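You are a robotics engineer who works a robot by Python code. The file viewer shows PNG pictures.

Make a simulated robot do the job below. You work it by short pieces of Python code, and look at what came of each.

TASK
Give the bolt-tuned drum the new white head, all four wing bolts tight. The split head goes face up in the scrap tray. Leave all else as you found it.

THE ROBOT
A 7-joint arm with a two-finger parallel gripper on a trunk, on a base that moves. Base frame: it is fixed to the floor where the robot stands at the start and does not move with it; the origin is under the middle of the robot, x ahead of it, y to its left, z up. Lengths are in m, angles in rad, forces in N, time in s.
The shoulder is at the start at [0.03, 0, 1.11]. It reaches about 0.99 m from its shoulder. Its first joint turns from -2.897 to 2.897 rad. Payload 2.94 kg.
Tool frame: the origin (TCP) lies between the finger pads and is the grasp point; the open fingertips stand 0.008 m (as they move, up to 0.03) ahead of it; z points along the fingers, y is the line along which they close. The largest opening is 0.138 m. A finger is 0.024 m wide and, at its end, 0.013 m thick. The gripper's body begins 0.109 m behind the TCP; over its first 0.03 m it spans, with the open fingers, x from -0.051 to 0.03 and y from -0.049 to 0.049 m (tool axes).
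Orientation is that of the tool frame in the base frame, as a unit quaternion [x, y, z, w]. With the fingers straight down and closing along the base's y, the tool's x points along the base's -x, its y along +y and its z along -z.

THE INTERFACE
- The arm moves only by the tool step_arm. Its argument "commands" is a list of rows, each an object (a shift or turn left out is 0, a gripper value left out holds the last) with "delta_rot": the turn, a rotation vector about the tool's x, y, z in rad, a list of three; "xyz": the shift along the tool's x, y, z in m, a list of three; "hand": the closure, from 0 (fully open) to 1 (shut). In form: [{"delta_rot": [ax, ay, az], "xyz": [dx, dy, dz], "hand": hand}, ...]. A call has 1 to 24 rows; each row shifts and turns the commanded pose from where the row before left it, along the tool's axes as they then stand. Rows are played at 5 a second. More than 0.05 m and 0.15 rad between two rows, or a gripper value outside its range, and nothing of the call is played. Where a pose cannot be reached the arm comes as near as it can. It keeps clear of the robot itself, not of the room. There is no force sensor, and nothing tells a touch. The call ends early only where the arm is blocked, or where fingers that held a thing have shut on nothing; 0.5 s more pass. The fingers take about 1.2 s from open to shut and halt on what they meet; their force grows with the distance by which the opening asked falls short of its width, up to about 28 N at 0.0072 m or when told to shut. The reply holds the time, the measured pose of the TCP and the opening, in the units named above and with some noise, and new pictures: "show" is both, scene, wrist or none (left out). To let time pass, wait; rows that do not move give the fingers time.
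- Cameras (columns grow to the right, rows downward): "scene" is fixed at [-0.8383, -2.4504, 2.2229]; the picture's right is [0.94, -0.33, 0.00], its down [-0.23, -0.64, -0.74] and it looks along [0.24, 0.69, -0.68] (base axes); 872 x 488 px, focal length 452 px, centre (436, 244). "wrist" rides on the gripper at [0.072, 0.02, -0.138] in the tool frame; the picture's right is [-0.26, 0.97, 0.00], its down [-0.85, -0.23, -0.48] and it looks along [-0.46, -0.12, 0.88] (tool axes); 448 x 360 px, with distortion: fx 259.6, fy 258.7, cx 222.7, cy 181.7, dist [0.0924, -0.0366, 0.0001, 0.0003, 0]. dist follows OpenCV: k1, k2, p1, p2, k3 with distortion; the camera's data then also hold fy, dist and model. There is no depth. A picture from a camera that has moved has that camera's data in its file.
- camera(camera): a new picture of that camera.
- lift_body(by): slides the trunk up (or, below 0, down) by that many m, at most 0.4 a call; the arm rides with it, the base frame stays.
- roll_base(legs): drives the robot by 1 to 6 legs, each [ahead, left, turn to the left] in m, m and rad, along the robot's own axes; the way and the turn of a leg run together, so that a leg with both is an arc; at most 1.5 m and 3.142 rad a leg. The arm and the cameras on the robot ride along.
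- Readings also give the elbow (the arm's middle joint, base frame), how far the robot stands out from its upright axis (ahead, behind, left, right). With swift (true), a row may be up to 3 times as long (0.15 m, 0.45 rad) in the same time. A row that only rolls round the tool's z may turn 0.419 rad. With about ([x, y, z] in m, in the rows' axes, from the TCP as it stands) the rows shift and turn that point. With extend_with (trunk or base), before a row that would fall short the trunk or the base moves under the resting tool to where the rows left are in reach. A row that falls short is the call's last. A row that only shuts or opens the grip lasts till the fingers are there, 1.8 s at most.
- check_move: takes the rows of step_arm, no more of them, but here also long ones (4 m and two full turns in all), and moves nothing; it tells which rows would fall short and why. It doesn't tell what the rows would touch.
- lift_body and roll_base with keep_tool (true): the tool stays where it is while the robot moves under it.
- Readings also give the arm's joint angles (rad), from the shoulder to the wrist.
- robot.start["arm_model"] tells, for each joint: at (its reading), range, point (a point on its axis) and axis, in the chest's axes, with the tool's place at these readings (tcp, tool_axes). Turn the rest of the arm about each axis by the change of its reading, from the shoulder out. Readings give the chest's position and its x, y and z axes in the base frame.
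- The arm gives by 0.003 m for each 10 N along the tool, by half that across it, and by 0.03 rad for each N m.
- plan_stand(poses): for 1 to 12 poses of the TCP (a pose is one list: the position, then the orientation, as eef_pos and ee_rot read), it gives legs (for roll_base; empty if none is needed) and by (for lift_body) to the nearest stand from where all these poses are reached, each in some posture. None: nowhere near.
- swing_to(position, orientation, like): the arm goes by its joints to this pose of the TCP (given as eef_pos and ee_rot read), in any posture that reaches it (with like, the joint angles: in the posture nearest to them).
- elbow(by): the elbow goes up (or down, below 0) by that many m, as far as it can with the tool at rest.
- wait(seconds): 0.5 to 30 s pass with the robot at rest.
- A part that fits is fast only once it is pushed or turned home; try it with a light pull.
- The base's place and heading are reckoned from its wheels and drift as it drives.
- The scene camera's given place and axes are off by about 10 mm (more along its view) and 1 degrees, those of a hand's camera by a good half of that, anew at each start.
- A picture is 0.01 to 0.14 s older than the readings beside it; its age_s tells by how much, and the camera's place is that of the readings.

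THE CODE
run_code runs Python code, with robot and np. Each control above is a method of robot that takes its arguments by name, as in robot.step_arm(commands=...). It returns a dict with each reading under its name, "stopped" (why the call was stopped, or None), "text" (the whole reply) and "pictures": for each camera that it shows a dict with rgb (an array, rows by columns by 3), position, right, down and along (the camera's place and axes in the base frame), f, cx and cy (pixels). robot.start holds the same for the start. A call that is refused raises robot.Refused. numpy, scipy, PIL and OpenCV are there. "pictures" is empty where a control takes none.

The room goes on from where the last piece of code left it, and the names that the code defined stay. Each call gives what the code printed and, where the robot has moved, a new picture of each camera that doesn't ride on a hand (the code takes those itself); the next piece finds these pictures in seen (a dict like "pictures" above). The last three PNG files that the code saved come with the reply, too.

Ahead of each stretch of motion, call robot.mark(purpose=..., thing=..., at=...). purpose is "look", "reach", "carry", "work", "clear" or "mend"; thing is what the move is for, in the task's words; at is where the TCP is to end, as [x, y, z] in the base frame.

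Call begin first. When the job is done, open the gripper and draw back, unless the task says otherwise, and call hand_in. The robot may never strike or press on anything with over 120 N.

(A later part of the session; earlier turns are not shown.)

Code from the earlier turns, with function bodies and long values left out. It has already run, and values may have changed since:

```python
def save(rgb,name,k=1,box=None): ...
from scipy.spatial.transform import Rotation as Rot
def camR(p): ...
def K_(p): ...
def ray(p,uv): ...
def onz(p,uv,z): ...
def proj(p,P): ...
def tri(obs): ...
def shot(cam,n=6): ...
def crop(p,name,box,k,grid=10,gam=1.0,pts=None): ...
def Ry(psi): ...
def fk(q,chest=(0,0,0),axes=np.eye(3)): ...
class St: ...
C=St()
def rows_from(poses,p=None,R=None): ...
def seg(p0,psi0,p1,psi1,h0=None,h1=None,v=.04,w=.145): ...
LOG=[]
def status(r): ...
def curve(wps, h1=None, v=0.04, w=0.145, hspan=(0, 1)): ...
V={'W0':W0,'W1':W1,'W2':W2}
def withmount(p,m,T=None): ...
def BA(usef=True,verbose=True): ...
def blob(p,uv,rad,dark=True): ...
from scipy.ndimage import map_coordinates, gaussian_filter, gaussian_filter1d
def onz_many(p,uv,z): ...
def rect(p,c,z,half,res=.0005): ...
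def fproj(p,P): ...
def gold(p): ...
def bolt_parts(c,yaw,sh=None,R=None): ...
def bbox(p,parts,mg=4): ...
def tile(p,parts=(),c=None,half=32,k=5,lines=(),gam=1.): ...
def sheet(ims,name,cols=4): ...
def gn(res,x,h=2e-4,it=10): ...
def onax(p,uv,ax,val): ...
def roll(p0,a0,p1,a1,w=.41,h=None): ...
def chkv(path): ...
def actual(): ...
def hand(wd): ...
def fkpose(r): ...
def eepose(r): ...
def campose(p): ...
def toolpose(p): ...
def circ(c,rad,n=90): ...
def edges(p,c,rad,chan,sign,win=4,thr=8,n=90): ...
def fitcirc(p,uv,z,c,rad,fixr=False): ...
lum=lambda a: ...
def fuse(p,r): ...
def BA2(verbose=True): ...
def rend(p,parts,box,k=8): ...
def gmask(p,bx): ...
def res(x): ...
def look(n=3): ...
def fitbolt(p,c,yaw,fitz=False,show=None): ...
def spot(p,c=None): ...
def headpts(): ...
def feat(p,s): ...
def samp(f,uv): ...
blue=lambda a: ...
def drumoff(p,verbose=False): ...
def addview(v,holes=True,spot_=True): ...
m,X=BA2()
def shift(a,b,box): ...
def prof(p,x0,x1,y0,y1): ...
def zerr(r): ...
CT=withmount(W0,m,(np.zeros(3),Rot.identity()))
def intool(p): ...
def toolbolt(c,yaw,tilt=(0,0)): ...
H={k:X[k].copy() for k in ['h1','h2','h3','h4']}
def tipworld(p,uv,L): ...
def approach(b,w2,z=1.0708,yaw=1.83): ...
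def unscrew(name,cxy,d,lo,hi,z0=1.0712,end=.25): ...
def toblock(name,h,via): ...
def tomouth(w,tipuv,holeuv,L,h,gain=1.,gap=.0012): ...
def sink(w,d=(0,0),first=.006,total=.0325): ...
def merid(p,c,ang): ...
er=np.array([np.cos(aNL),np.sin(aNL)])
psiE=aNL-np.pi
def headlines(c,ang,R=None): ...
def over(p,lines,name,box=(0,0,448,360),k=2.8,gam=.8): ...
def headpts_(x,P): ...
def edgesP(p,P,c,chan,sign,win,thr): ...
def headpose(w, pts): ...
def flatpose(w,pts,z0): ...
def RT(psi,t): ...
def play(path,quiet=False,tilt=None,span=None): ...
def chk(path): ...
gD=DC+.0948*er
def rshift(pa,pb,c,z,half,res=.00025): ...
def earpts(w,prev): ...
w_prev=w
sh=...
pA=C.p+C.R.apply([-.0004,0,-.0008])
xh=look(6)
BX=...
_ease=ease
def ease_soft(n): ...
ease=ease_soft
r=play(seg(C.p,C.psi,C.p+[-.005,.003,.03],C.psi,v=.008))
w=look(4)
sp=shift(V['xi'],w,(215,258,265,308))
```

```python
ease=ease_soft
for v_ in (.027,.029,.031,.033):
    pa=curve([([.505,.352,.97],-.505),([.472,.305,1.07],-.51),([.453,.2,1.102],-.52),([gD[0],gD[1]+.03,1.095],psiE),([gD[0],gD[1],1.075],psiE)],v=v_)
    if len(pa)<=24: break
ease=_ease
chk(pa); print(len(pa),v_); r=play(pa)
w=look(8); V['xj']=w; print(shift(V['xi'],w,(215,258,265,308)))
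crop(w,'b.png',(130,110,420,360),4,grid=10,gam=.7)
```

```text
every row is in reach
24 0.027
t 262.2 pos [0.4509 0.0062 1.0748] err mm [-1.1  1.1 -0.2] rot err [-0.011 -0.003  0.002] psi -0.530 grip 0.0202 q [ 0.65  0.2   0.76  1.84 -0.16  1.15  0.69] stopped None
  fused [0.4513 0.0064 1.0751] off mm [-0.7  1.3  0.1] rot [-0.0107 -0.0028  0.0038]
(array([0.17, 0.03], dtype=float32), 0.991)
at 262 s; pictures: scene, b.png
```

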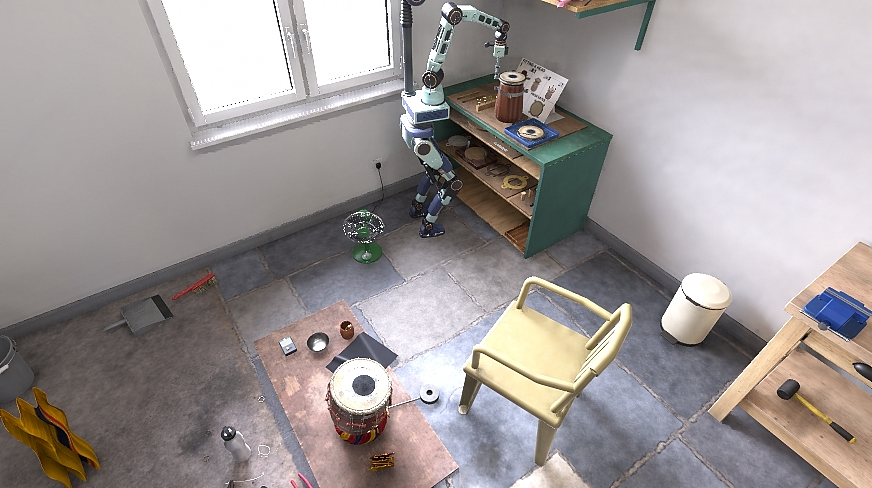

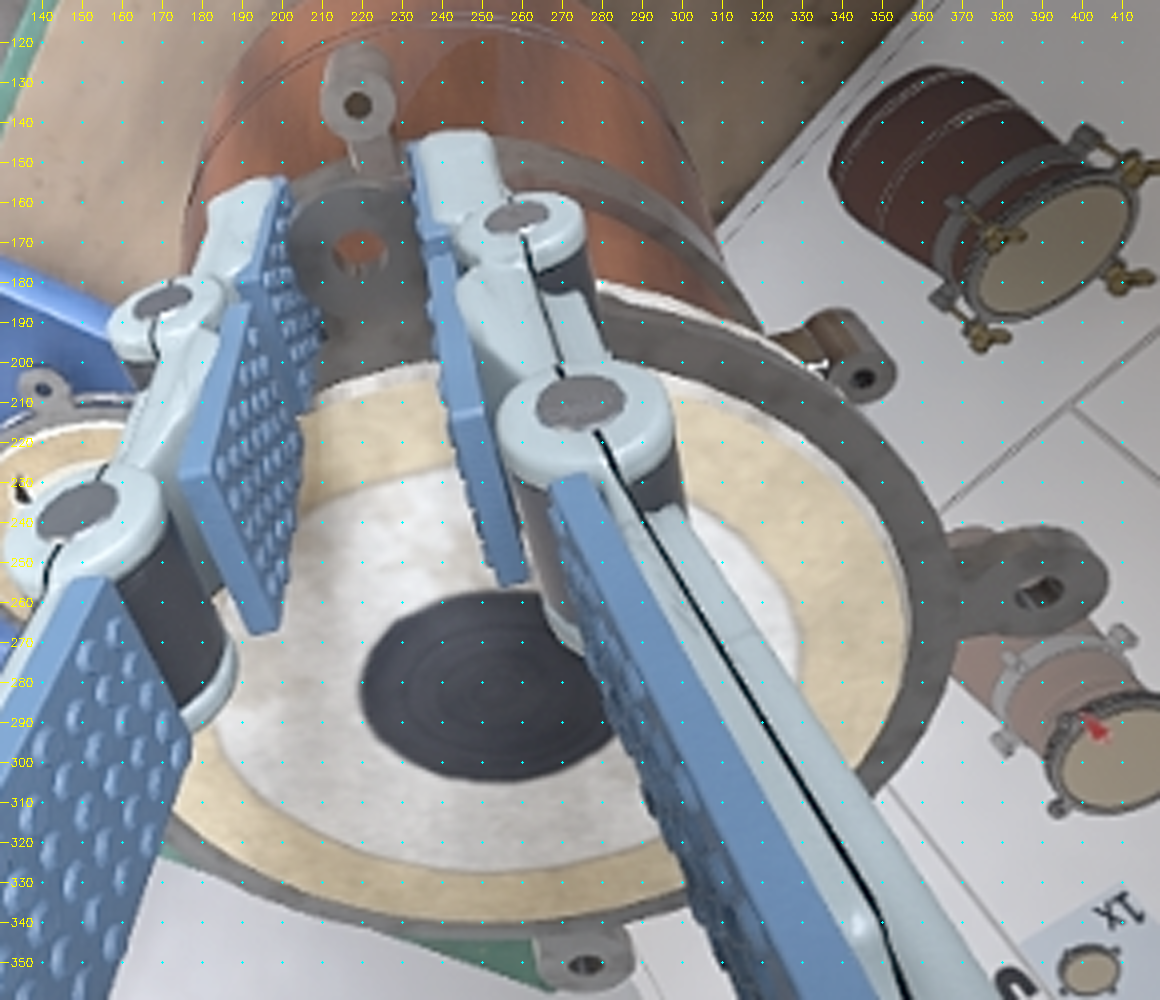

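```python
def misalign(w,ears,lugs):
    x=headpose(w,ears); P,R=w['T']
    E=P+R.apply(headpts_(x,np.array([[0,0,0],[-.0971,.0971,0],[-.1942,0,0],[-.0971,-.0971,0]])))
    L=np.array([onz(w,blob(w,uv,rd),.9915) for uv,rd in zip(lugs,(5,4.3))])
    print(' ear z',E[:,2],'lugs',L[:,:2].ravel(),'len',np.linalg.norm(L[0]-L[1]).round(4),' lug-ear mm',((L-E[:2])[:,:2]*1000).round(2).tolist())
    return (L-E[:2])[:,:2],E
ref,Eref=misalign(V['ws'],[(219.8,170.3),(389.7,255.5),(275.8,350.2)],[(220,146.1),(362.7,220.8)])
misalign(V['wr'],[(220.3,157.9),(372,234.3),(272.2,325.5)],[(220.2,138.3),(350.3,207)])
misalign(V['wt'],[(219.6,171.3),(389.3,256.3),(276.3,350.6)],[(220.3,146.1),(362.5,220.3)])
EARS=[(219.5,172.9),(389.3,257.7),(276,350.7)]
cur,E=misalign(w,EARS,[(218.8,135.5),(345.3,203.7)])
```

```text
head in tool: ear mm [ 3.4  0.3 15.2] rot [-0.0032  0.0051 -0.0016] res [[-0.0, -0.4], [-0.9, 0.0], [0.0, -1.1]]
 ear z [1.031  1.0306 1.0302 1.0306] lugs [0.45   0.0053 0.5832 0.0406] len 0.1378  lug-ear mm [[-0.15, -0.42], [0.17, 0.13]]
head in tool: ear mm [ 7.   1.5 25.2] rot [0.0682 0.0578 0.0171] res [[-0.1, -0.3], [-0.8, -1.3], [-3.6, -0.0]]
 ear z [1.0449 1.0324 1.034  1.0464] lugs [0.4493 0.0052 0.5829 0.0401] len 0.138  lug-ear mm [[3.8, -4.9], [4.36, -1.81]]
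head in tool: ear mm [ 2.3 -0.2 15.5] rot [-0.0055  0.0039 -0.0046] res [[-0.1, 0.2], [-0.8, 0.2], [-0.2, -0.9]]
 ear z [1.0309 1.0307 1.0302 1.0304] lugs [0.4499 0.0053 0.5828 0.0405] len 0.1375  lug-ear mm [[-0.7, 0.46], [-0.58, 0.59]]
head in tool: ear mm [ 1.8 -0.3 14.8] rot [-0.0094  0.0097 -0.0042] res [[0.0, -0.1], [-0.6, -0.1], [-0.0, -1.2]]
 ear z [1.0603 1.0602 1.0599 1.0599] lugs [0.4494 0.0048 0.5824 0.0401] len 0.1376  lug-ear mm [[-0.28, -2.11], [0.09, -2.45]]
at 262 s; pictures: none, as the robot has not moved
```

```python
LUG=np.array([[.4497,.0051,.9915],[.5828,.0403,.9915]])
d=(cur-ref).mean(0)
r=play(seg(C.p,C.psi,C.p+[d[0],d[1],-.011],C.psi,v=.005))
w=look(8); cur,E=misalign(w,EARS,fproj(w,LUG)); print(cur-ref, shift(V['xi'],w,(215,258,265,308)))
```

```text
t 263.4 pos [0.4526 0.0029 1.0659] err mm [ 0.7 -0.1  1.9] rot err [-0.007 -0.004  0.005] psi -0.530 grip 0.0202 q [ 0.65  0.21  0.75  1.86 -0.17  1.13  0.69] stopped None
  fused [0.4517 0.0037 1.0657] off mm [-0.2  0.8  1.7] rot [-0.0085 -0.0041  0.0044]
head in tool: ear mm [ 1.8 -0.3 14.8] rot [-0.0093  0.0098 -0.0041] res [[0.0, -0.1], [-0.7, -0.1], [-0.0, -1.2]]
 ear z [1.0509 1.0511 1.0505 1.0503] lugs [0.4501 0.0046 0.5836 0.04  ] len 0.1381  lug-ear mm [[0.05, 0.33], [0.99, -0.0]]
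[[ 0.0002  0.0007]
 [ 0.0008 -0.0001]] (array([0.18, 0.02], dtype=float32), 0.992)
at 263 s; pictures: scene
```

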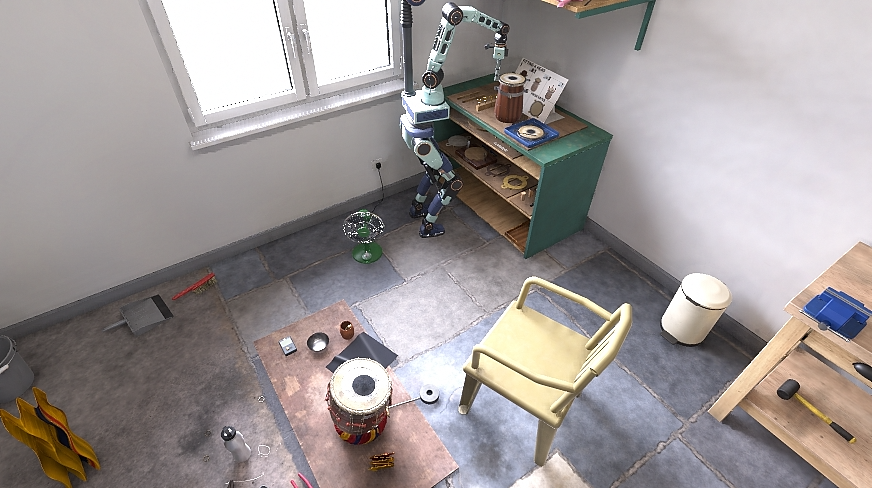

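```python
pA=C.p+[.0004,.0006,-.003]; ps=C.psi-.005
r=play([(pA,ps,None)]+seg(pA,ps,pA-[0,0,.0135],ps,v=.004))
w=look(8); cur,E=misalign(w,EARS,fproj(w,LUG)); print((cur-ref)*1000, shift(V['xi'],w,(215,258,265,308)))
```

```text
t 265.1 pos [0.4519 0.0031 1.0489] err mm [-0.4 -0.5  1.4] rot err [-0.007 -0.002 -0.001] psi -0.535 grip 0.0202 q [ 0.64  0.23  0.74  1.89 -0.18  1.09  0.72] stopped None
  fused [0.4512 0.0039 1.0486] off mm [-1.   0.4  1.1] rot [-0.0063 -0.0014 -0.0007]
head in tool: ear mm [ 1.8 -0.3 14.9] rot [-0.0096  0.0097 -0.0042] res [[0.0, -0.1], [-0.7, -0.1], [-0.0, -1.2]]
 ear z [1.0337 1.0337 1.0327 1.0327] lugs [0.4489 0.0047 0.5816 0.0399] len 0.1373  lug-ear mm [[-0.72, 0.26], [-0.96, 0.94]]
[[-0.5678  0.678 ]
 [-1.1205  0.8152]] (array([ 0.17, -0.03], dtype=float32), 0.992)
at 265 s; pictures: scene
```

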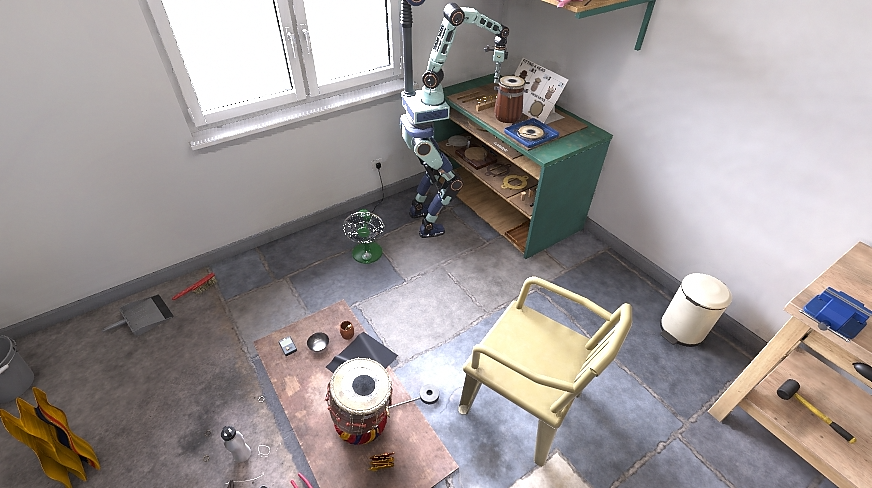

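```python
r=play([(C.p+[-.0008,.0007,-.0012],C.psi+.002,None)]*2)
w=look(8); cur,E=misalign(w,EARS,fproj(w,LUG)); print((cur-ref)*1000, shift(V['xi'],w,(215,258,265,308)))
```

```text
t 265.6 pos [0.4514 0.0046 1.0481] err mm [-0.1  0.3  1.8] rot err [-0.006 -0.    -0.003] psi -0.533 grip 0.0202 q [ 0.64  0.23  0.74  1.9  -0.18  1.08  0.72] stopped None
  fused [0.451  0.0044 1.0473] off mm [-0.4  0.2  1. ] rot [-0.0064 -0.0012 -0.0018]
head in tool: ear mm [ 1.7 -0.3 14.9] rot [-0.0096  0.0097 -0.0042] res [[0.0, -0.1], [-0.7, -0.1], [-0.0, -1.2]]
 ear z [1.0324 1.0323 1.0313 1.0314] lugs [0.4499 0.005  0.5829 0.0404] len 0.1376  lug-ear mm [[0.49, 0.0], [0.59, 0.87]]
[[0.6458 0.4181]
 [0.4284 0.7446]] (array([ 0.18, -0.04], dtype=float32), 0.993)
at 266 s; pictures: scene
```

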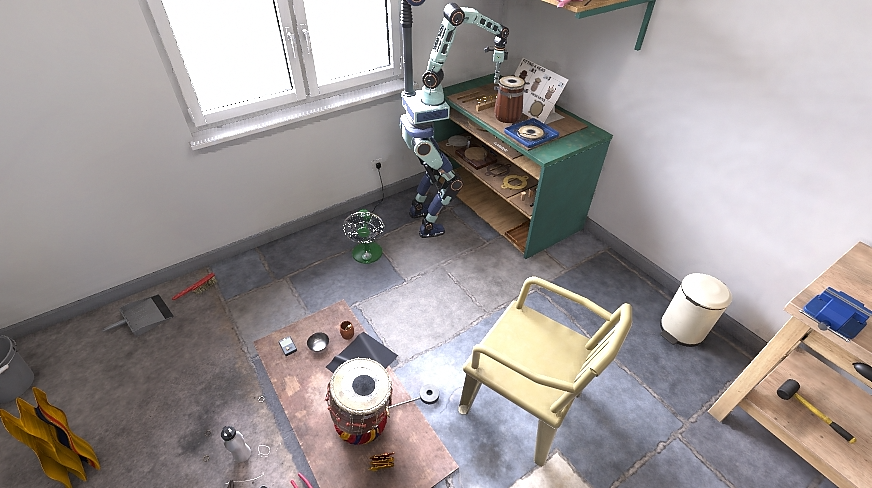

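```python
pA=C.p+[.0003,.0004,-.0005]
r=play([(pA,C.psi,None),(pA-[0,0,.002],C.psi,None)])
w=look(8); cur,E=misalign(w,EARS,fproj(w,LUG)); print((cur-ref)*1000, shift(V['xi'],w,(215,258,265,308)))
if np.abs(cur-ref).max()<.0009:
    robot.mark(purpose='clear',thing='new white head',at=list(C.p+[0,0,.05]))
    r=play([(C.p,C.psi,hand(.0395))])
    w=look(8); V['xk']=w
crop(w,'a.png',(190,130,420,360),4.5,grid=10,gam=.7)
crop(V['ws'],'b.png',(190,130,420,360),4.5,grid=10,gam=.7)
```

```text
t 266.3 pos [0.4518 0.0045 1.0448] err mm [ 0.  -0.2  1. ] rot err [-0.005 -0.005 -0.003] psi -0.533 grip 0.0202 q [ 0.64  0.23  0.74  1.9  -0.19  1.07  0.72] stopped None
  fused [0.4511 0.0047 1.045 ] off mm [-0.7  0.   1.2] rot [-0.0063 -0.0044 -0.0014]
head in tool: ear mm [ 1.8 -0.3 14.8] rot [-0.0094  0.0099 -0.0041] res [[0.0, -0.1], [-0.7, -0.1], [-0.1, -1.2]]
 ear z [1.0301 1.0305 1.0296 1.0292] lugs [0.4495 0.0055 0.582  0.0408] len 0.1372  lug-ear mm [[0.0, 0.19], [-0.34, 0.9]]
[[ 0.156   0.6076]
 [-0.5064  0.7776]] (array([0.17, 0.  ], dtype=float32), 0.993)
t 267.3 pos [0.4517 0.0044 1.0448] err mm [-0.1 -0.3  1. ] rot err [-0.005 -0.005 -0.003] psi -0.533 grip 0.0398 q [ 0.64  0.23  0.74  1.9  -0.18  1.07  0.72] stopped None
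  fused [0.451  0.0048 1.045 ] off mm [-0.8  0.2  1.2] rot [-0.0056 -0.0043 -0.0018]
at 267 s; pictures: scene, a.png, b.png
```

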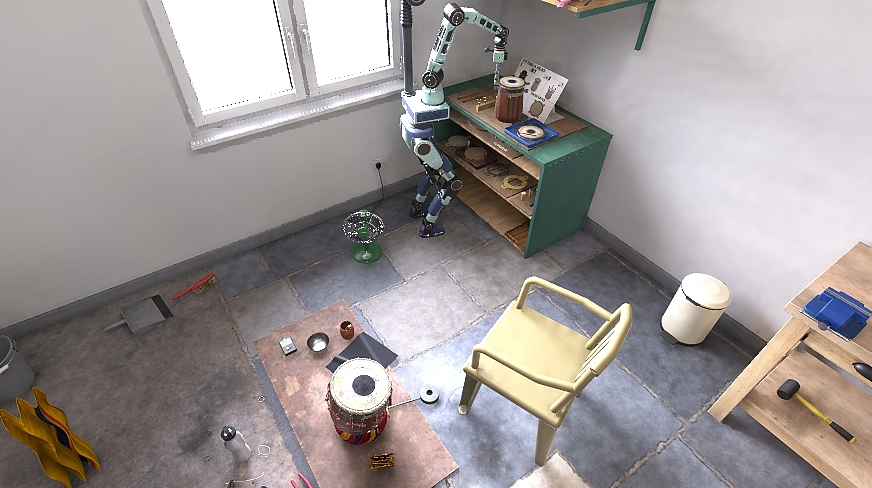

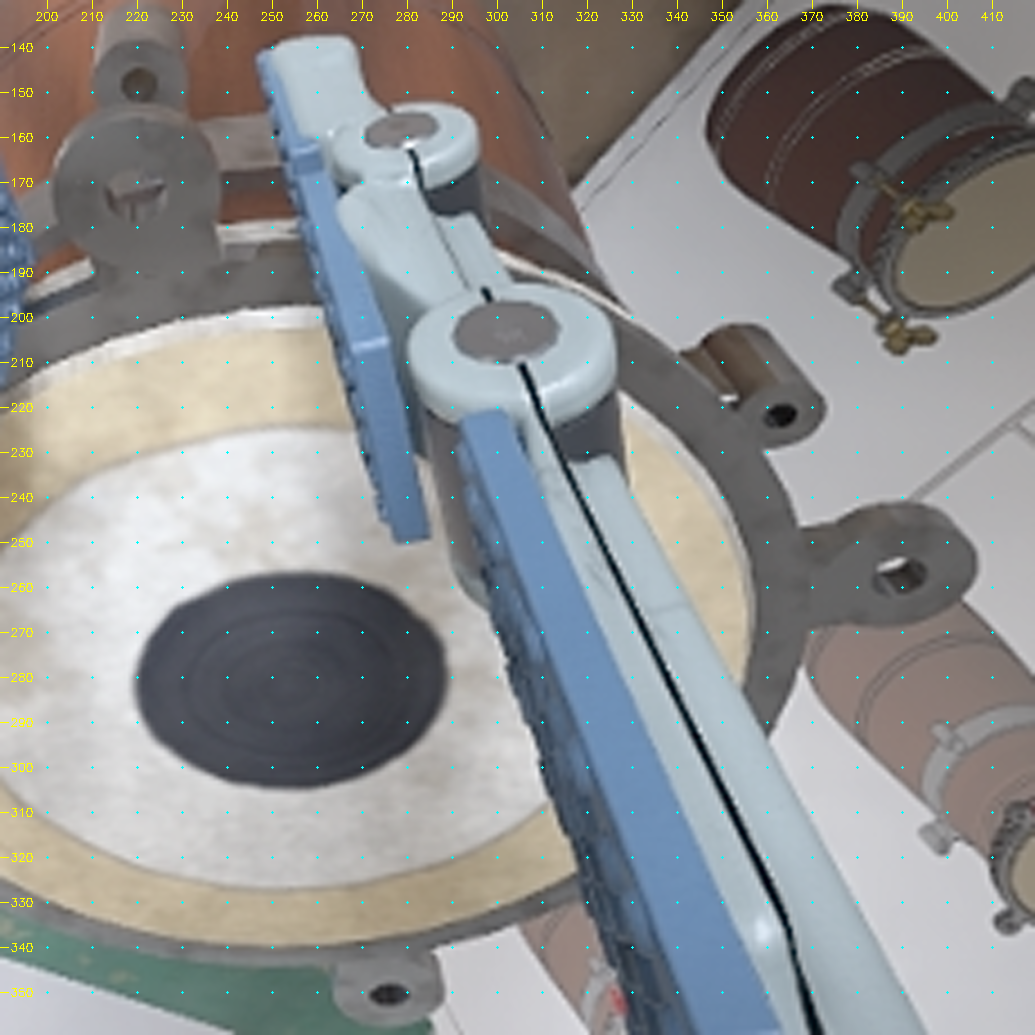

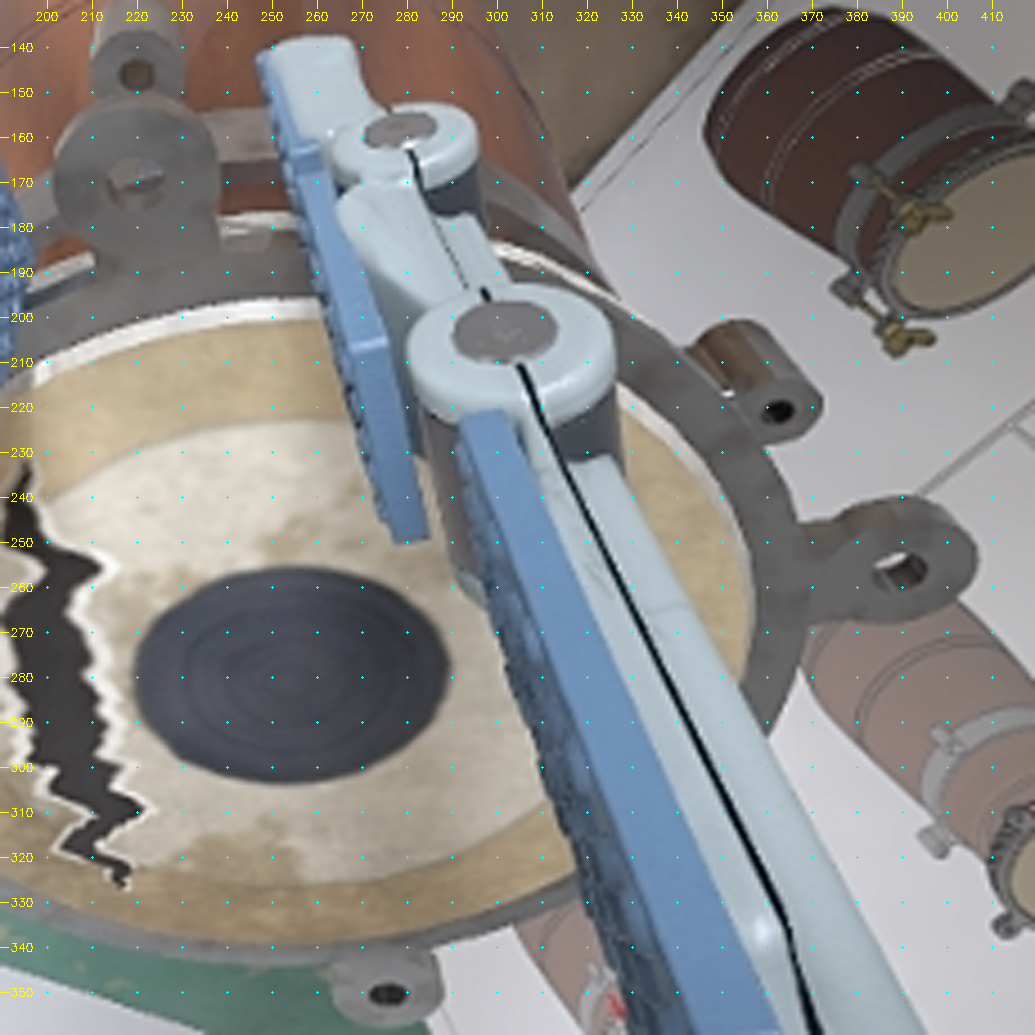

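```python
def bparts(x): 
    R=Rot.from_rotvec([x[3]*20,x[4]*20,0])*Rot.from_euler('z',x[5]*50); return bolt_parts(x[:3],0,R=R),R
def fitmulti(views,h):
    x=np.r_[h[:2],.866,0,0,.1/50]
    D=[]
    for v in views:
        p=withmount(V[v],m); bx=bbox(p,bparts(x)[0],6); D.append((p,bx,gmask(p,bx)))
    def f(x):
        pr,R=bparts(x); ax=R.apply([0,0,1]); e=x[:3]+ax*(h[2]-x[2])/ax[2]-h
        return np.concatenate([(gaussian_filter(rend(p,pr,bx),.7)-g).ravel() for p,bx,g in D]+[e[:2]/.0002])
    x,cs=gn(f,x,it=15); print(x[:3],(x[:2]-h[:2])*1000,'tilt',x[3:5]*20,'yaw',x[5]*50)
    return x,[tile(p,bparts(x)[0],k=4) for p,bx,g in D]
ims=[];BB={}
for k,vs in (('h1',['wk','wl','wm']),('h2',['wl','wm','wn','ws']),('h3',['wn','wp','wq','ws']),('h4',['wq','xa','ws','wx'])):
    BB[k],i_=fitmulti(vs,H[k]); ims+=i_
sheet(ims,'a.png',5)
```

```text
[0.3989 0.1064 0.8619] [1.1874 0.1296] tilt [0.0086 0.032 ] yaw 0.1869837555131912
[0.4467 0.122  0.8646] [0.889  3.0732] tilt [-0.0553  0.0214] yaw 0.1918456979362725
[0.4955 0.1325 0.8629] [1.5543 0.8773] tilt [-0.0063  0.0348] yaw 0.22750750442589604
[0.5429 0.1454 0.8634] [0.8398 1.0893] tilt [-0.0227  0.0185] yaw 0.23823243433452723
at 267 s; pictures: a.png
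```

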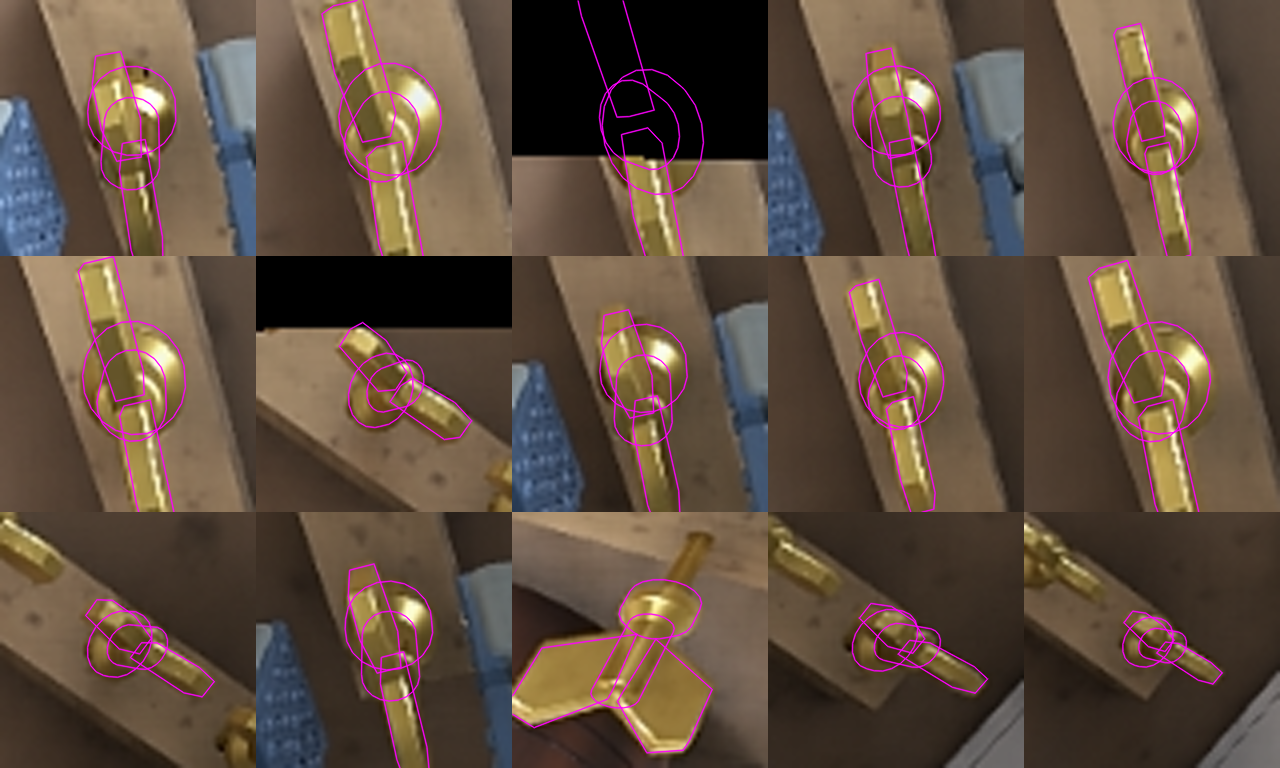

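```python
def boltpitch(k):
    x=BB[k]; ax=bparts(x)[1].apply([0,0,1]); return float(np.clip(ax[0]*np.cos(.25)+ax[1]*np.sin(.25),-.027,.027))
def overbolt(k,via,name):
    x=BB[k]; c=np.r_[x[:2],.864]
    robot.mark(purpose='reach',thing=name,at=[c[0],c[1],.8805])
    pa=curve(via+[([c[0],c[1],1.03],.24),([c[0]+.0005,c[1]+.0005,.902],.24)],h1=hand(.028),hspan=(.2,.6))
    chk(pa); r=play(pa,tilt=(0,boltpitch(k)))
    w=look(4); cc,yw,cs=fitbolt(w,c,.22)
    ax=w['T'][0]+w['T'][1].apply([0,0,.0165]); d=cc-ax; print(cc,yw,d*1000)
    r=play(seg(C.p,C.psi,C.p+d,C.psi,v=.012))
    w=look(4); cc,yw,cs=fitbolt(w,c,.22,show='a.png')
    ax=w['T'][0]+w['T'][1].apply([0,0,.0165]); d=cc-ax; print(cc,yw,d*1000)
    return w,d
w,d=overbolt('h1',[(C.p+np.r_[er*.003,.03],C.psi),([.425,.06,1.095],-.15)],'first wing bolt')
```

```text
every row is in reach
t 270.1 pos [0.4006 0.1096 0.9024] err mm [1.2 2.7 0.4] rot err [-0.002 -0.005 -0.001] psi 0.240 grip 0.0277 q [ 0.36  0.46  0.75  2.15 -0.47  0.73  0.47] stopped None
  fused [0.4002 0.1086 0.9026] off mm [0.8 1.7 0.6] rot [-0.0027 -0.0036 -0.0015]
[0.3973 0.107  0.864 ] 0.17279871464843422 [ -2.5934  -1.5019 -22.086 ]
t 271.0 pos [0.3973 0.1069 0.8795] err mm [ 0.5  1.5 -0.4] rot err [-0.002 -0.005 -0.003] psi 0.240 grip 0.0277 q [ 0.32  0.5   0.7   2.17 -0.52  0.67  0.51] stopped None
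  fused [0.3973 0.1063 0.8794] off mm [ 0.5  0.9 -0.5] rot [-0.0024 -0.0046 -0.0024]
[0.3967 0.1061 0.864 ] 0.16917724087073932 [-0.2696 -0.0471  1.0662]
at 271 s; pictures: scene, a.png
```

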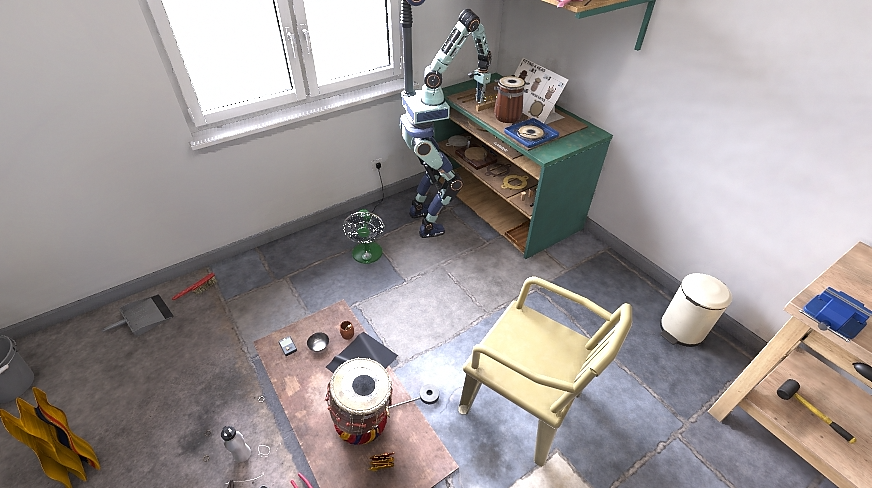

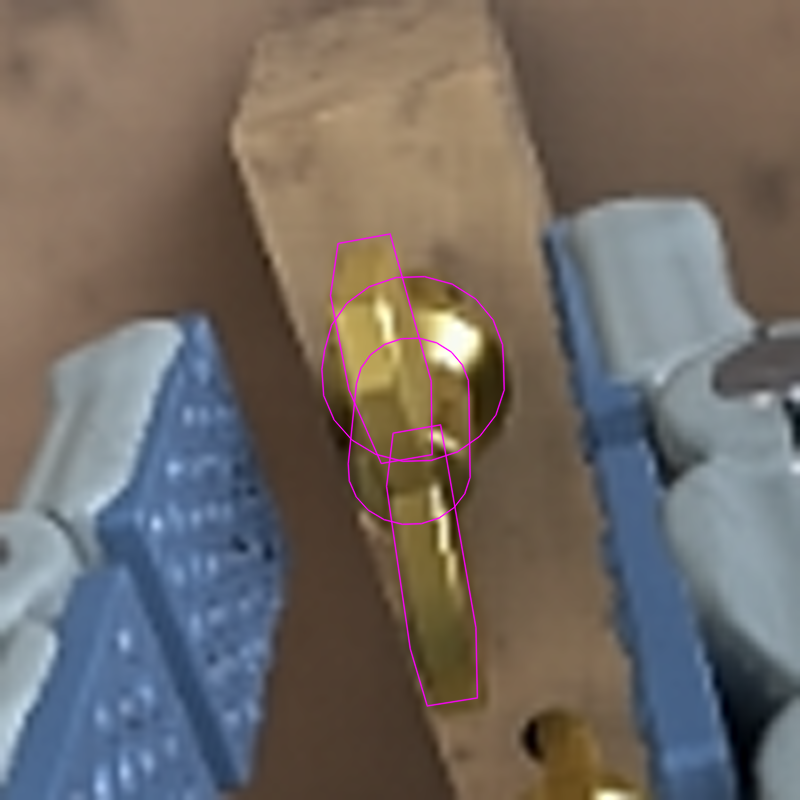

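```python
def fetch(name,xy,via,psi=.25,d=None):
    robot.mark(purpose='carry',thing=name,at=[xy[0],xy[1],1.073])
    p0=C.p+(0 if d is None else d)
    r=play(([] if d is None else [(p0,C.psi,None)])+[(p0,C.psi,1.)])
    if not .008<r['grip_width']<.012: print('bad grip'); return None
    wg=look(3); C.L=wg['T'][0][2]-.864+.0713; print('L',C.L)
    upv=-C.R.apply([0,0,1])
    up=seg(p0,C.psi,p0+upv*.042,C.psi,v=.014)[:-1]
    sv=C.p; C.p=up[-1][0]
    pa=up+curve([(p0+upv*.06,C.psi),(p0+[0,0,.17],C.psi+(psi-C.psi)*.25)]+via+[([xy[0],xy[1],1.145],psi),([xy[0],xy[1],1.031+C.L+.007],psi)]); C.p=sv
    # keep the lean until the bolt is out of the block
    n=len(pa); t0=C.tilt.copy(); ts=[t0*np.clip(1-(i-len(up))/5,0,1) for i in range(n)]
    for i in range(0,n,24):
        ch=pa[i:i+24]; r=robot.step_arm(commands=rows_from([(P,RT(a,t),h_) for (P,a,h_),t in zip(ch,ts[i:i+24])]))
        C.p=np.array(ch[-1][0]);C.psi=ch[-1][1];C.tilt=ts[i:i+24][-1];C.R=RT(C.psi,C.tilt);C.r=r;LOG.append(r);status(r)
        if r['stopped']: break
    w=look(8)
    crop(w,'a.png',(198,108,246,166),17,grid=5,gam=.75,pts=fproj(w,[[xy[0],xy[1],1.031],[xy[0],xy[1],.9915]]))
    return w
w=fetch('first wing bolt',(.4498,.0052),[([.41,.085,1.135],.25)])
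```

```text
t 271.7 pos [0.3973 0.1069 0.8793] err mm [ 0.5  1.5 -0.6] rot err [-0.002 -0.005 -0.001] psi 0.240 grip 0.0091 q [ 0.32  0.5   0.7   2.17 -0.52  0.67  0.52] stopped None
  fused [0.3974 0.1063 0.8793] off mm [ 0.5  0.9 -0.6] rot [-0.0026 -0.0047 -0.002 ]
L 0.08659190862440255
t 275.1 pos [0.4509 0.0068 1.1262] err mm [1.1 1.6 1.6] rot err [-0.002 -0.    -0.001] psi 0.250 grip 0.0091 q [ 0.76  0.16  0.87  1.75 -0.13  1.29 -0.11] stopped None
  fused [0.4494 0.0064 1.1265] off mm [-0.4  1.2  1.9] rot [-0.0023 -0.0006 -0.0009]
at 275 s; pictures: scene, a.png
```

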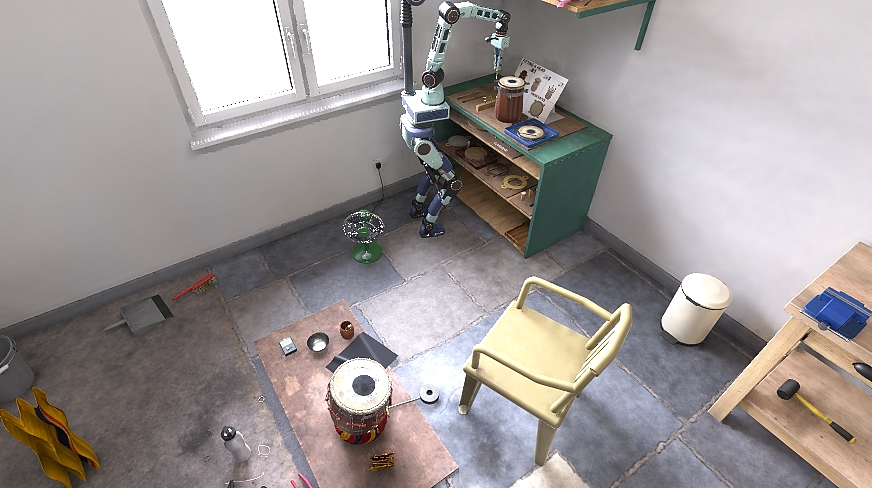

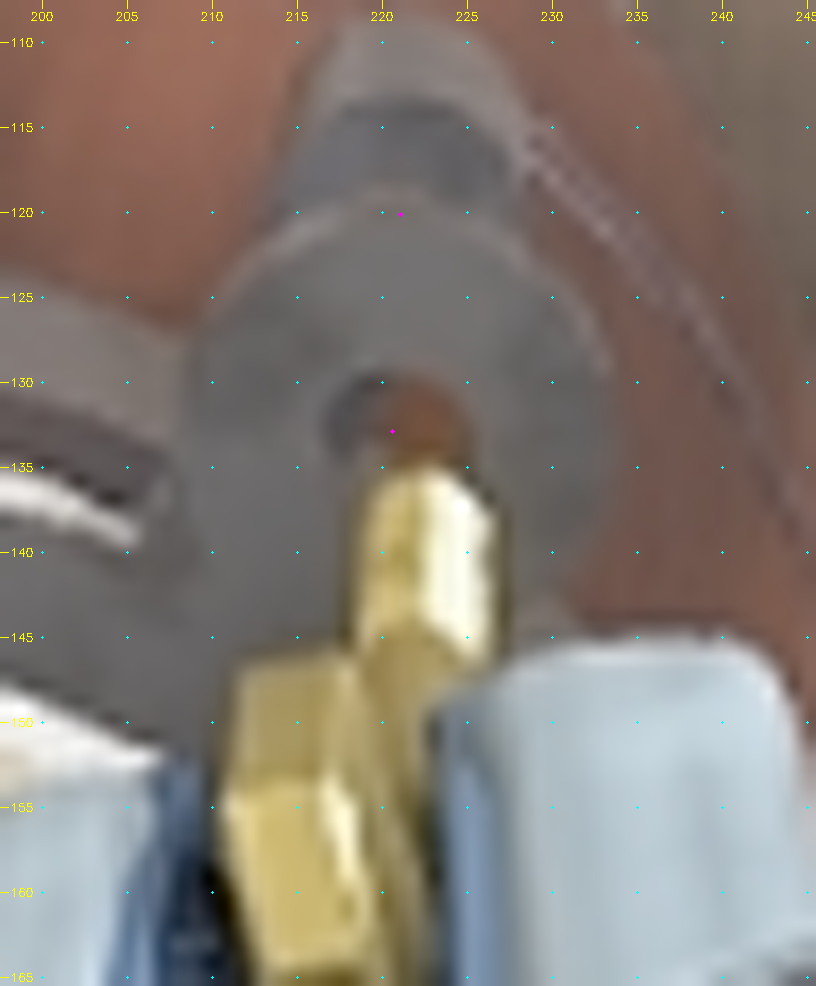

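```python
def upright(w,tipuv,earuv,headx=0.,gap=.0015):
    L=C.L; t=onax(CT,tipuv,2,L); C.tip=t; C.tipuv=tipuv
    tl=np.array([(t[1]+.0001)/.0713,-(t[0]-headx)/.0713])
    tp=w['T'][0]+w['T'][1].apply(t); hp=onz(w,earuv,1.031); d=hp-tp
    p=C.p+d+[0,0,gap]+C.R.apply(t)-RT(C.psi,tl).apply(t); print('tip',t*1000,'tilt',tl,'d',d*1000)
    r=play(seg(C.p,C.psi,p,C.psi,v=.004),tilt=tl)
    w2=look(8); C.axis=hp[:2]
    crop(w2,'a.png',(198,108,246,166),17,grid=5,gam=.75,pts=[tipuv]); return w2
w=upright(w,(222.7,138.3),(220.8,133.2),headx=.0001)
```

```text
tip [-2.2972  0.3863 86.5919] tilt [0.0068 0.0336] d [-1.5105 -1.695  -8.9286]
t 276.0 pos [0.4511 0.0065 1.1191] err mm [0.1 1.7 1.9] rot err [-0.005  0.001 -0.001] psi 0.250 grip 0.0091 q [ 0.72  0.2   0.87  1.73 -0.18  1.31 -0.06] stopped None
  fused [0.4507 0.0068 1.1199] off mm [-0.2  2.   2.7] rot [-0.0047 -0.0005 -0.0017]
at 276 s; pictures: scene, a.png
```

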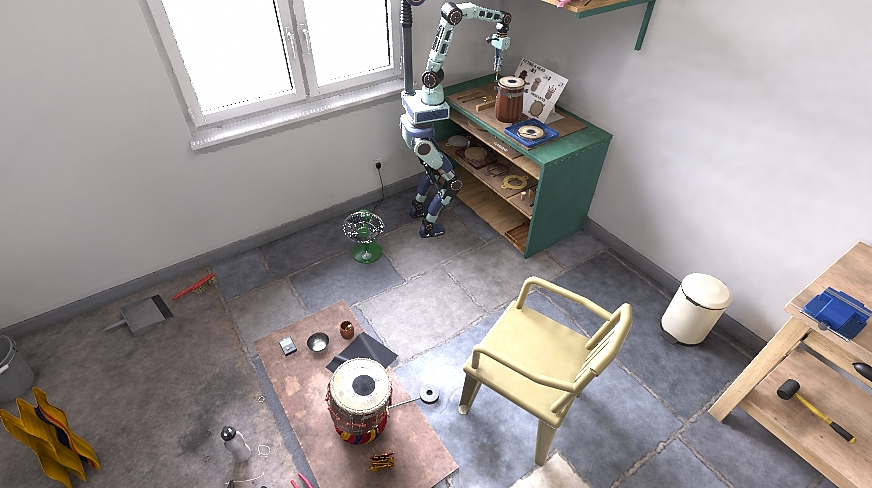

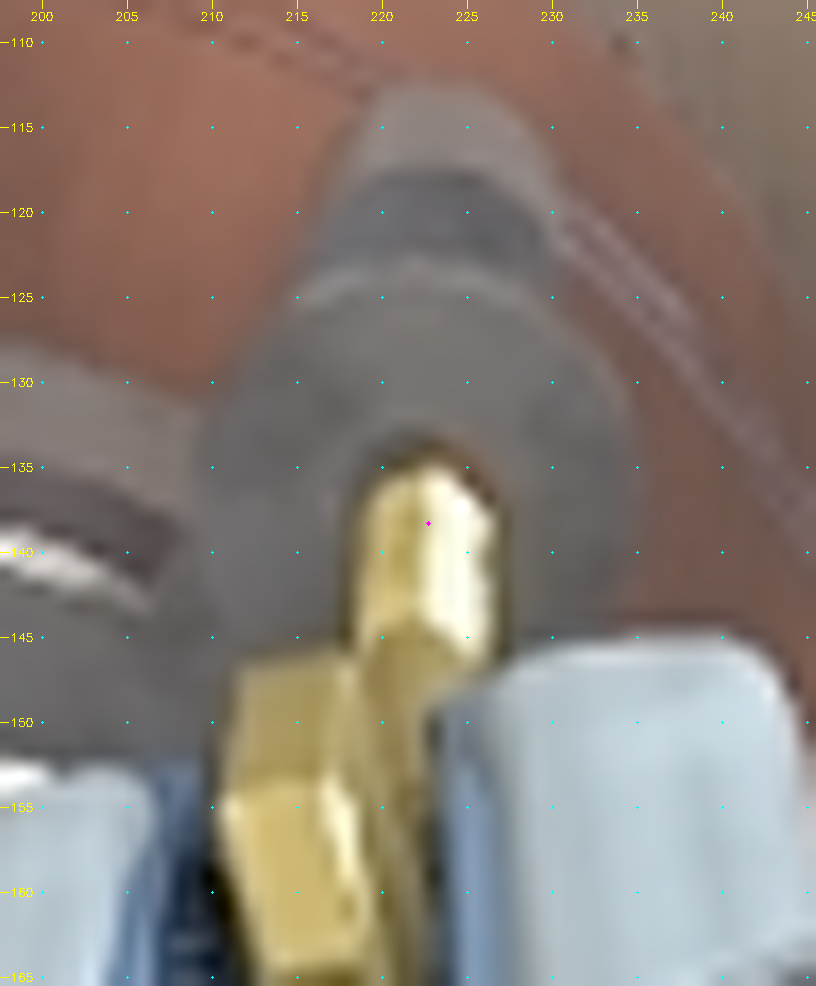

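```python
WB=(208,148,222,168)
def through(w,d=(0,0),gap=.002):
    z0=(w['T'][0][2]-C.p[2])*1000; dz=w['T'][0][2]-(.9915+C.L+gap)
    pA=C.p+[d[0],d[1],0]
    r=play(([(pA,C.psi,None)] if np.abs(d).max()>0 else [])+seg(pA,C.psi,pA-[0,0,.007],C.psi,v=.004))
    w2=look(3); sb=shift(w,w2,WB); print(zerr(r)-z0,sb)
    if zerr(r)-z0>2 or abs(sb[0][1])>.5:
        print('touch?'); crop(w2,'a.png',(198,108,246,166),17,grid=5,gam=.75,pts=[C.tipuv]); return w2
    r=play(seg(C.p,C.psi,pA-[0,0,dz],C.psi,v=.01))
    w2=look(8); crop(w2,'a.png',(198,112,246,166),17,grid=5,gam=.75,pts=[C.tipuv]); return w2
w=through(w,(0,-.0002))
```

```text
t 277.0 pos [0.4511 0.0059 1.1115] err mm [0.1 1.3 1.3] rot err [-0.005  0.001 -0.001] psi 0.250 grip 0.0091 q [ 0.72  0.21  0.86  1.74 -0.18  1.3  -0.06] stopped None
  fused [0.4508 0.0057 1.1121] off mm [-0.2  1.1  1.9] rot [-0.005   0.0009 -0.001 ]
-0.7940539200184116 (array([0.01, 0.05], dtype=float32), 0.999)
t 278.4 pos [0.4519 0.0059 1.0784] err mm [0.9 1.3 1. ] rot err [-0.005  0.001 -0.001] psi 0.250 grip 0.0091 q [ 0.7   0.24  0.85  1.81 -0.21  1.21 -0.04] stopped None
  fused [0.4513 0.006  1.0794] off mm [0.3 1.4 2. ] rot [-0.0047  0.0003 -0.0014]
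at 278 s; pictures: scene, a.png
```

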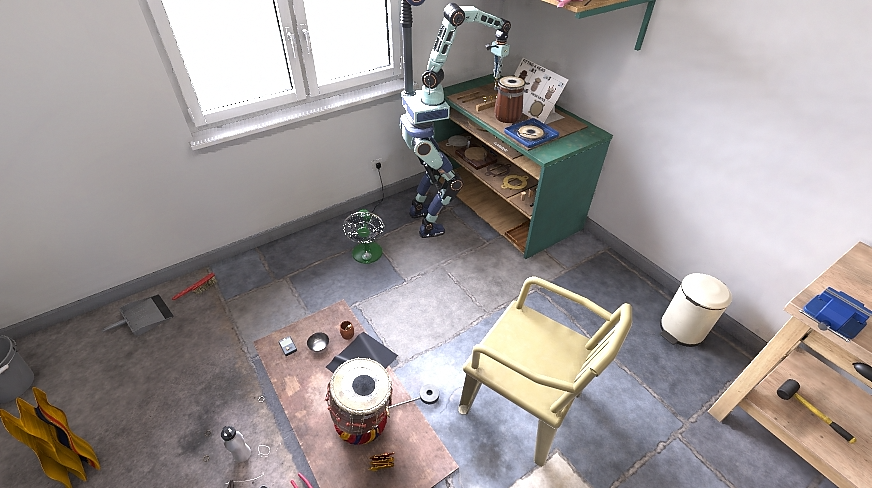

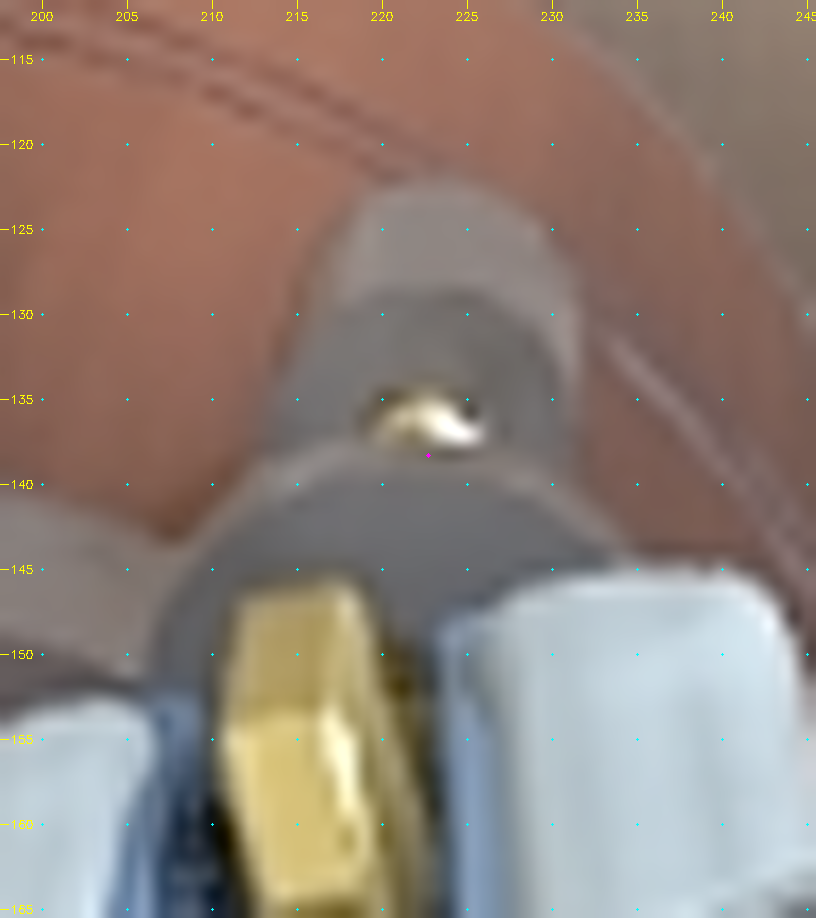

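```python
def seat(w,d=(0,0),press=.001):
    z0=(w['T'][0][2]-C.p[2])*1000; zt=1.0567+C.L-.0713; dz=w['T'][0][2]-zt+press
    pA=C.p+[d[0],d[1],0]
    r=play(([(pA,C.psi,None)] if np.abs(d).max()>0 else [])+seg(pA,C.psi,pA-[0,0,dz],C.psi,v=.003))
    w2=look(8); print('press',zerr(r)-z0,'above thread start mm',(w2['T'][0][2]-zt)*1000,shift(w,w2,WB))
    crop(w2,'a.png',(198,112,246,166),12,grid=5,gam=.75,pts=[C.tipuv]); return w2
w=seat(w,(-.0003,-.0002))
```

```text
t 279.6 pos [0.449  0.0059 1.0706] err mm [-1.7  1.5  1.6] rot err [-0.003  0.001 -0.001] psi 0.250 grip 0.0091 q [ 0.7   0.25  0.84  1.83 -0.22  1.19 -0.03] stopped None
  fused [0.4495 0.0054 1.071 ] off mm [-1.2  1.   2. ] rot [-0.0032  0.0007 -0.0016]
press -0.07756187400875802 above thread start mm -0.992336953083095 (array([-0.45, -0.62], dtype=float32), 0.972)
at 280 s; pictures: scene, a.png
```

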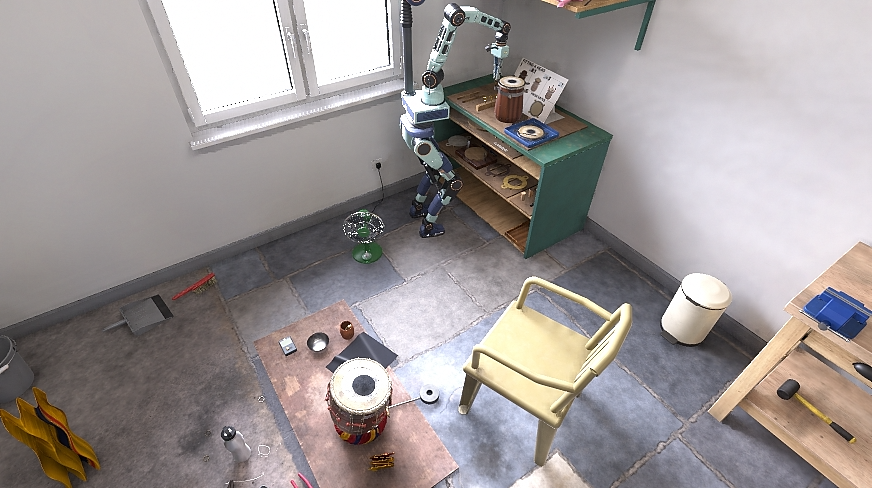

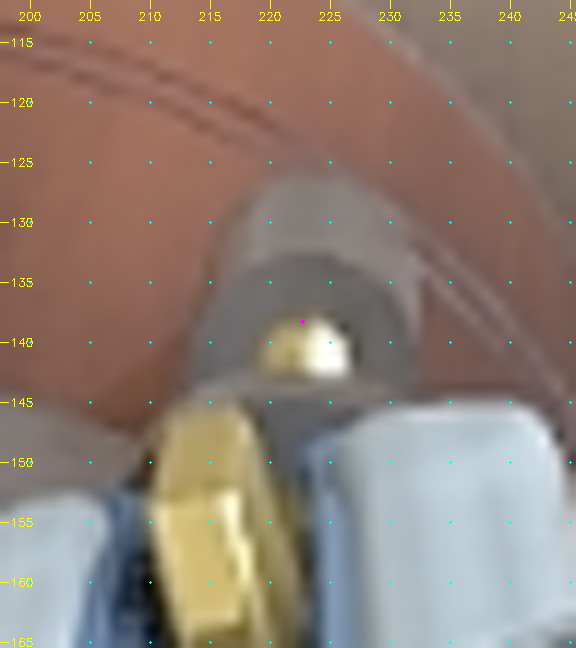

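```python
def start(name,w,lo,press=.0015,dxy=(0,0)):
    robot.mark(purpose='work',thing=name,at=list(C.p-[0,0,.001]))
    hz=[0,0,C.L-.0713]; z0=(w['T'][0][2]-C.p[2])*1000; zc=C.p[2]
    p=C.p+C.R.apply(hz)-Ry(C.psi).apply(hz)+[dxy[0],dxy[1],-press]
    r=play([((p+C.p)/2,C.psi-.03,None),(p,C.psi-.12,None)]+roll(p,C.psi-.12,p-[0,0,.0005],lo),tilt=(0,0),span=2)
    w1=look(4); print('press',zerr(r)-z0)
    r=play([(np.r_[p[:2],zc+.002],C.psi,None)])
    w2=look(4); print('pull',zerr(r)-z0,'rise mm',(w2['T'][0][2]-w1['T'][0][2])*1000,'of',(zc+.002-p[2]+.0005)*1000,shift(w1,w2,(185,110,260,143)))
    sheet([tile(w_,c=w_['T'][0]-[0,0,.03],half=50,k=6) for w_ in (w1,w2)],'a.png',2)
    return w1,w2
w1,w2=start('near-left wing bolt',w,-2.9)
```

```text
t 282.4 pos [0.4506 0.005  1.0695] err mm [0.4 0.8 2.5] rot err [-0.003 -0.006 -0.003] psi -2.900 grip 0.0091 q [ 0.36  0.16  0.42  1.86 -0.08  1.13  2.99] stopped None
  fused [0.4507 0.0055 1.0697] off mm [0.5 1.3 2.6] rot [-0.0022 -0.0056 -0.0027]
press 0.6906667543975509
t 282.8 pos [0.4506 0.005  1.0696] err mm [ 0.4  0.8 -1.4] rot err [-0.001 -0.006 -0.003] psi -2.900 grip 0.0091 q [ 0.36  0.16  0.42  1.86 -0.07  1.13  2.98] stopped None
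  fused [0.4504 0.0051 1.0694] off mm [ 0.3  0.9 -1.6] rot [-0.0009 -0.0057 -0.0017]
pull -3.590130756155663 rise mm -0.22176066263823735 of 3.9910021017389163 (array([-0.04,  0.02], dtype=float32), 0.998)
at 283 s; pictures: scene, a.png
```

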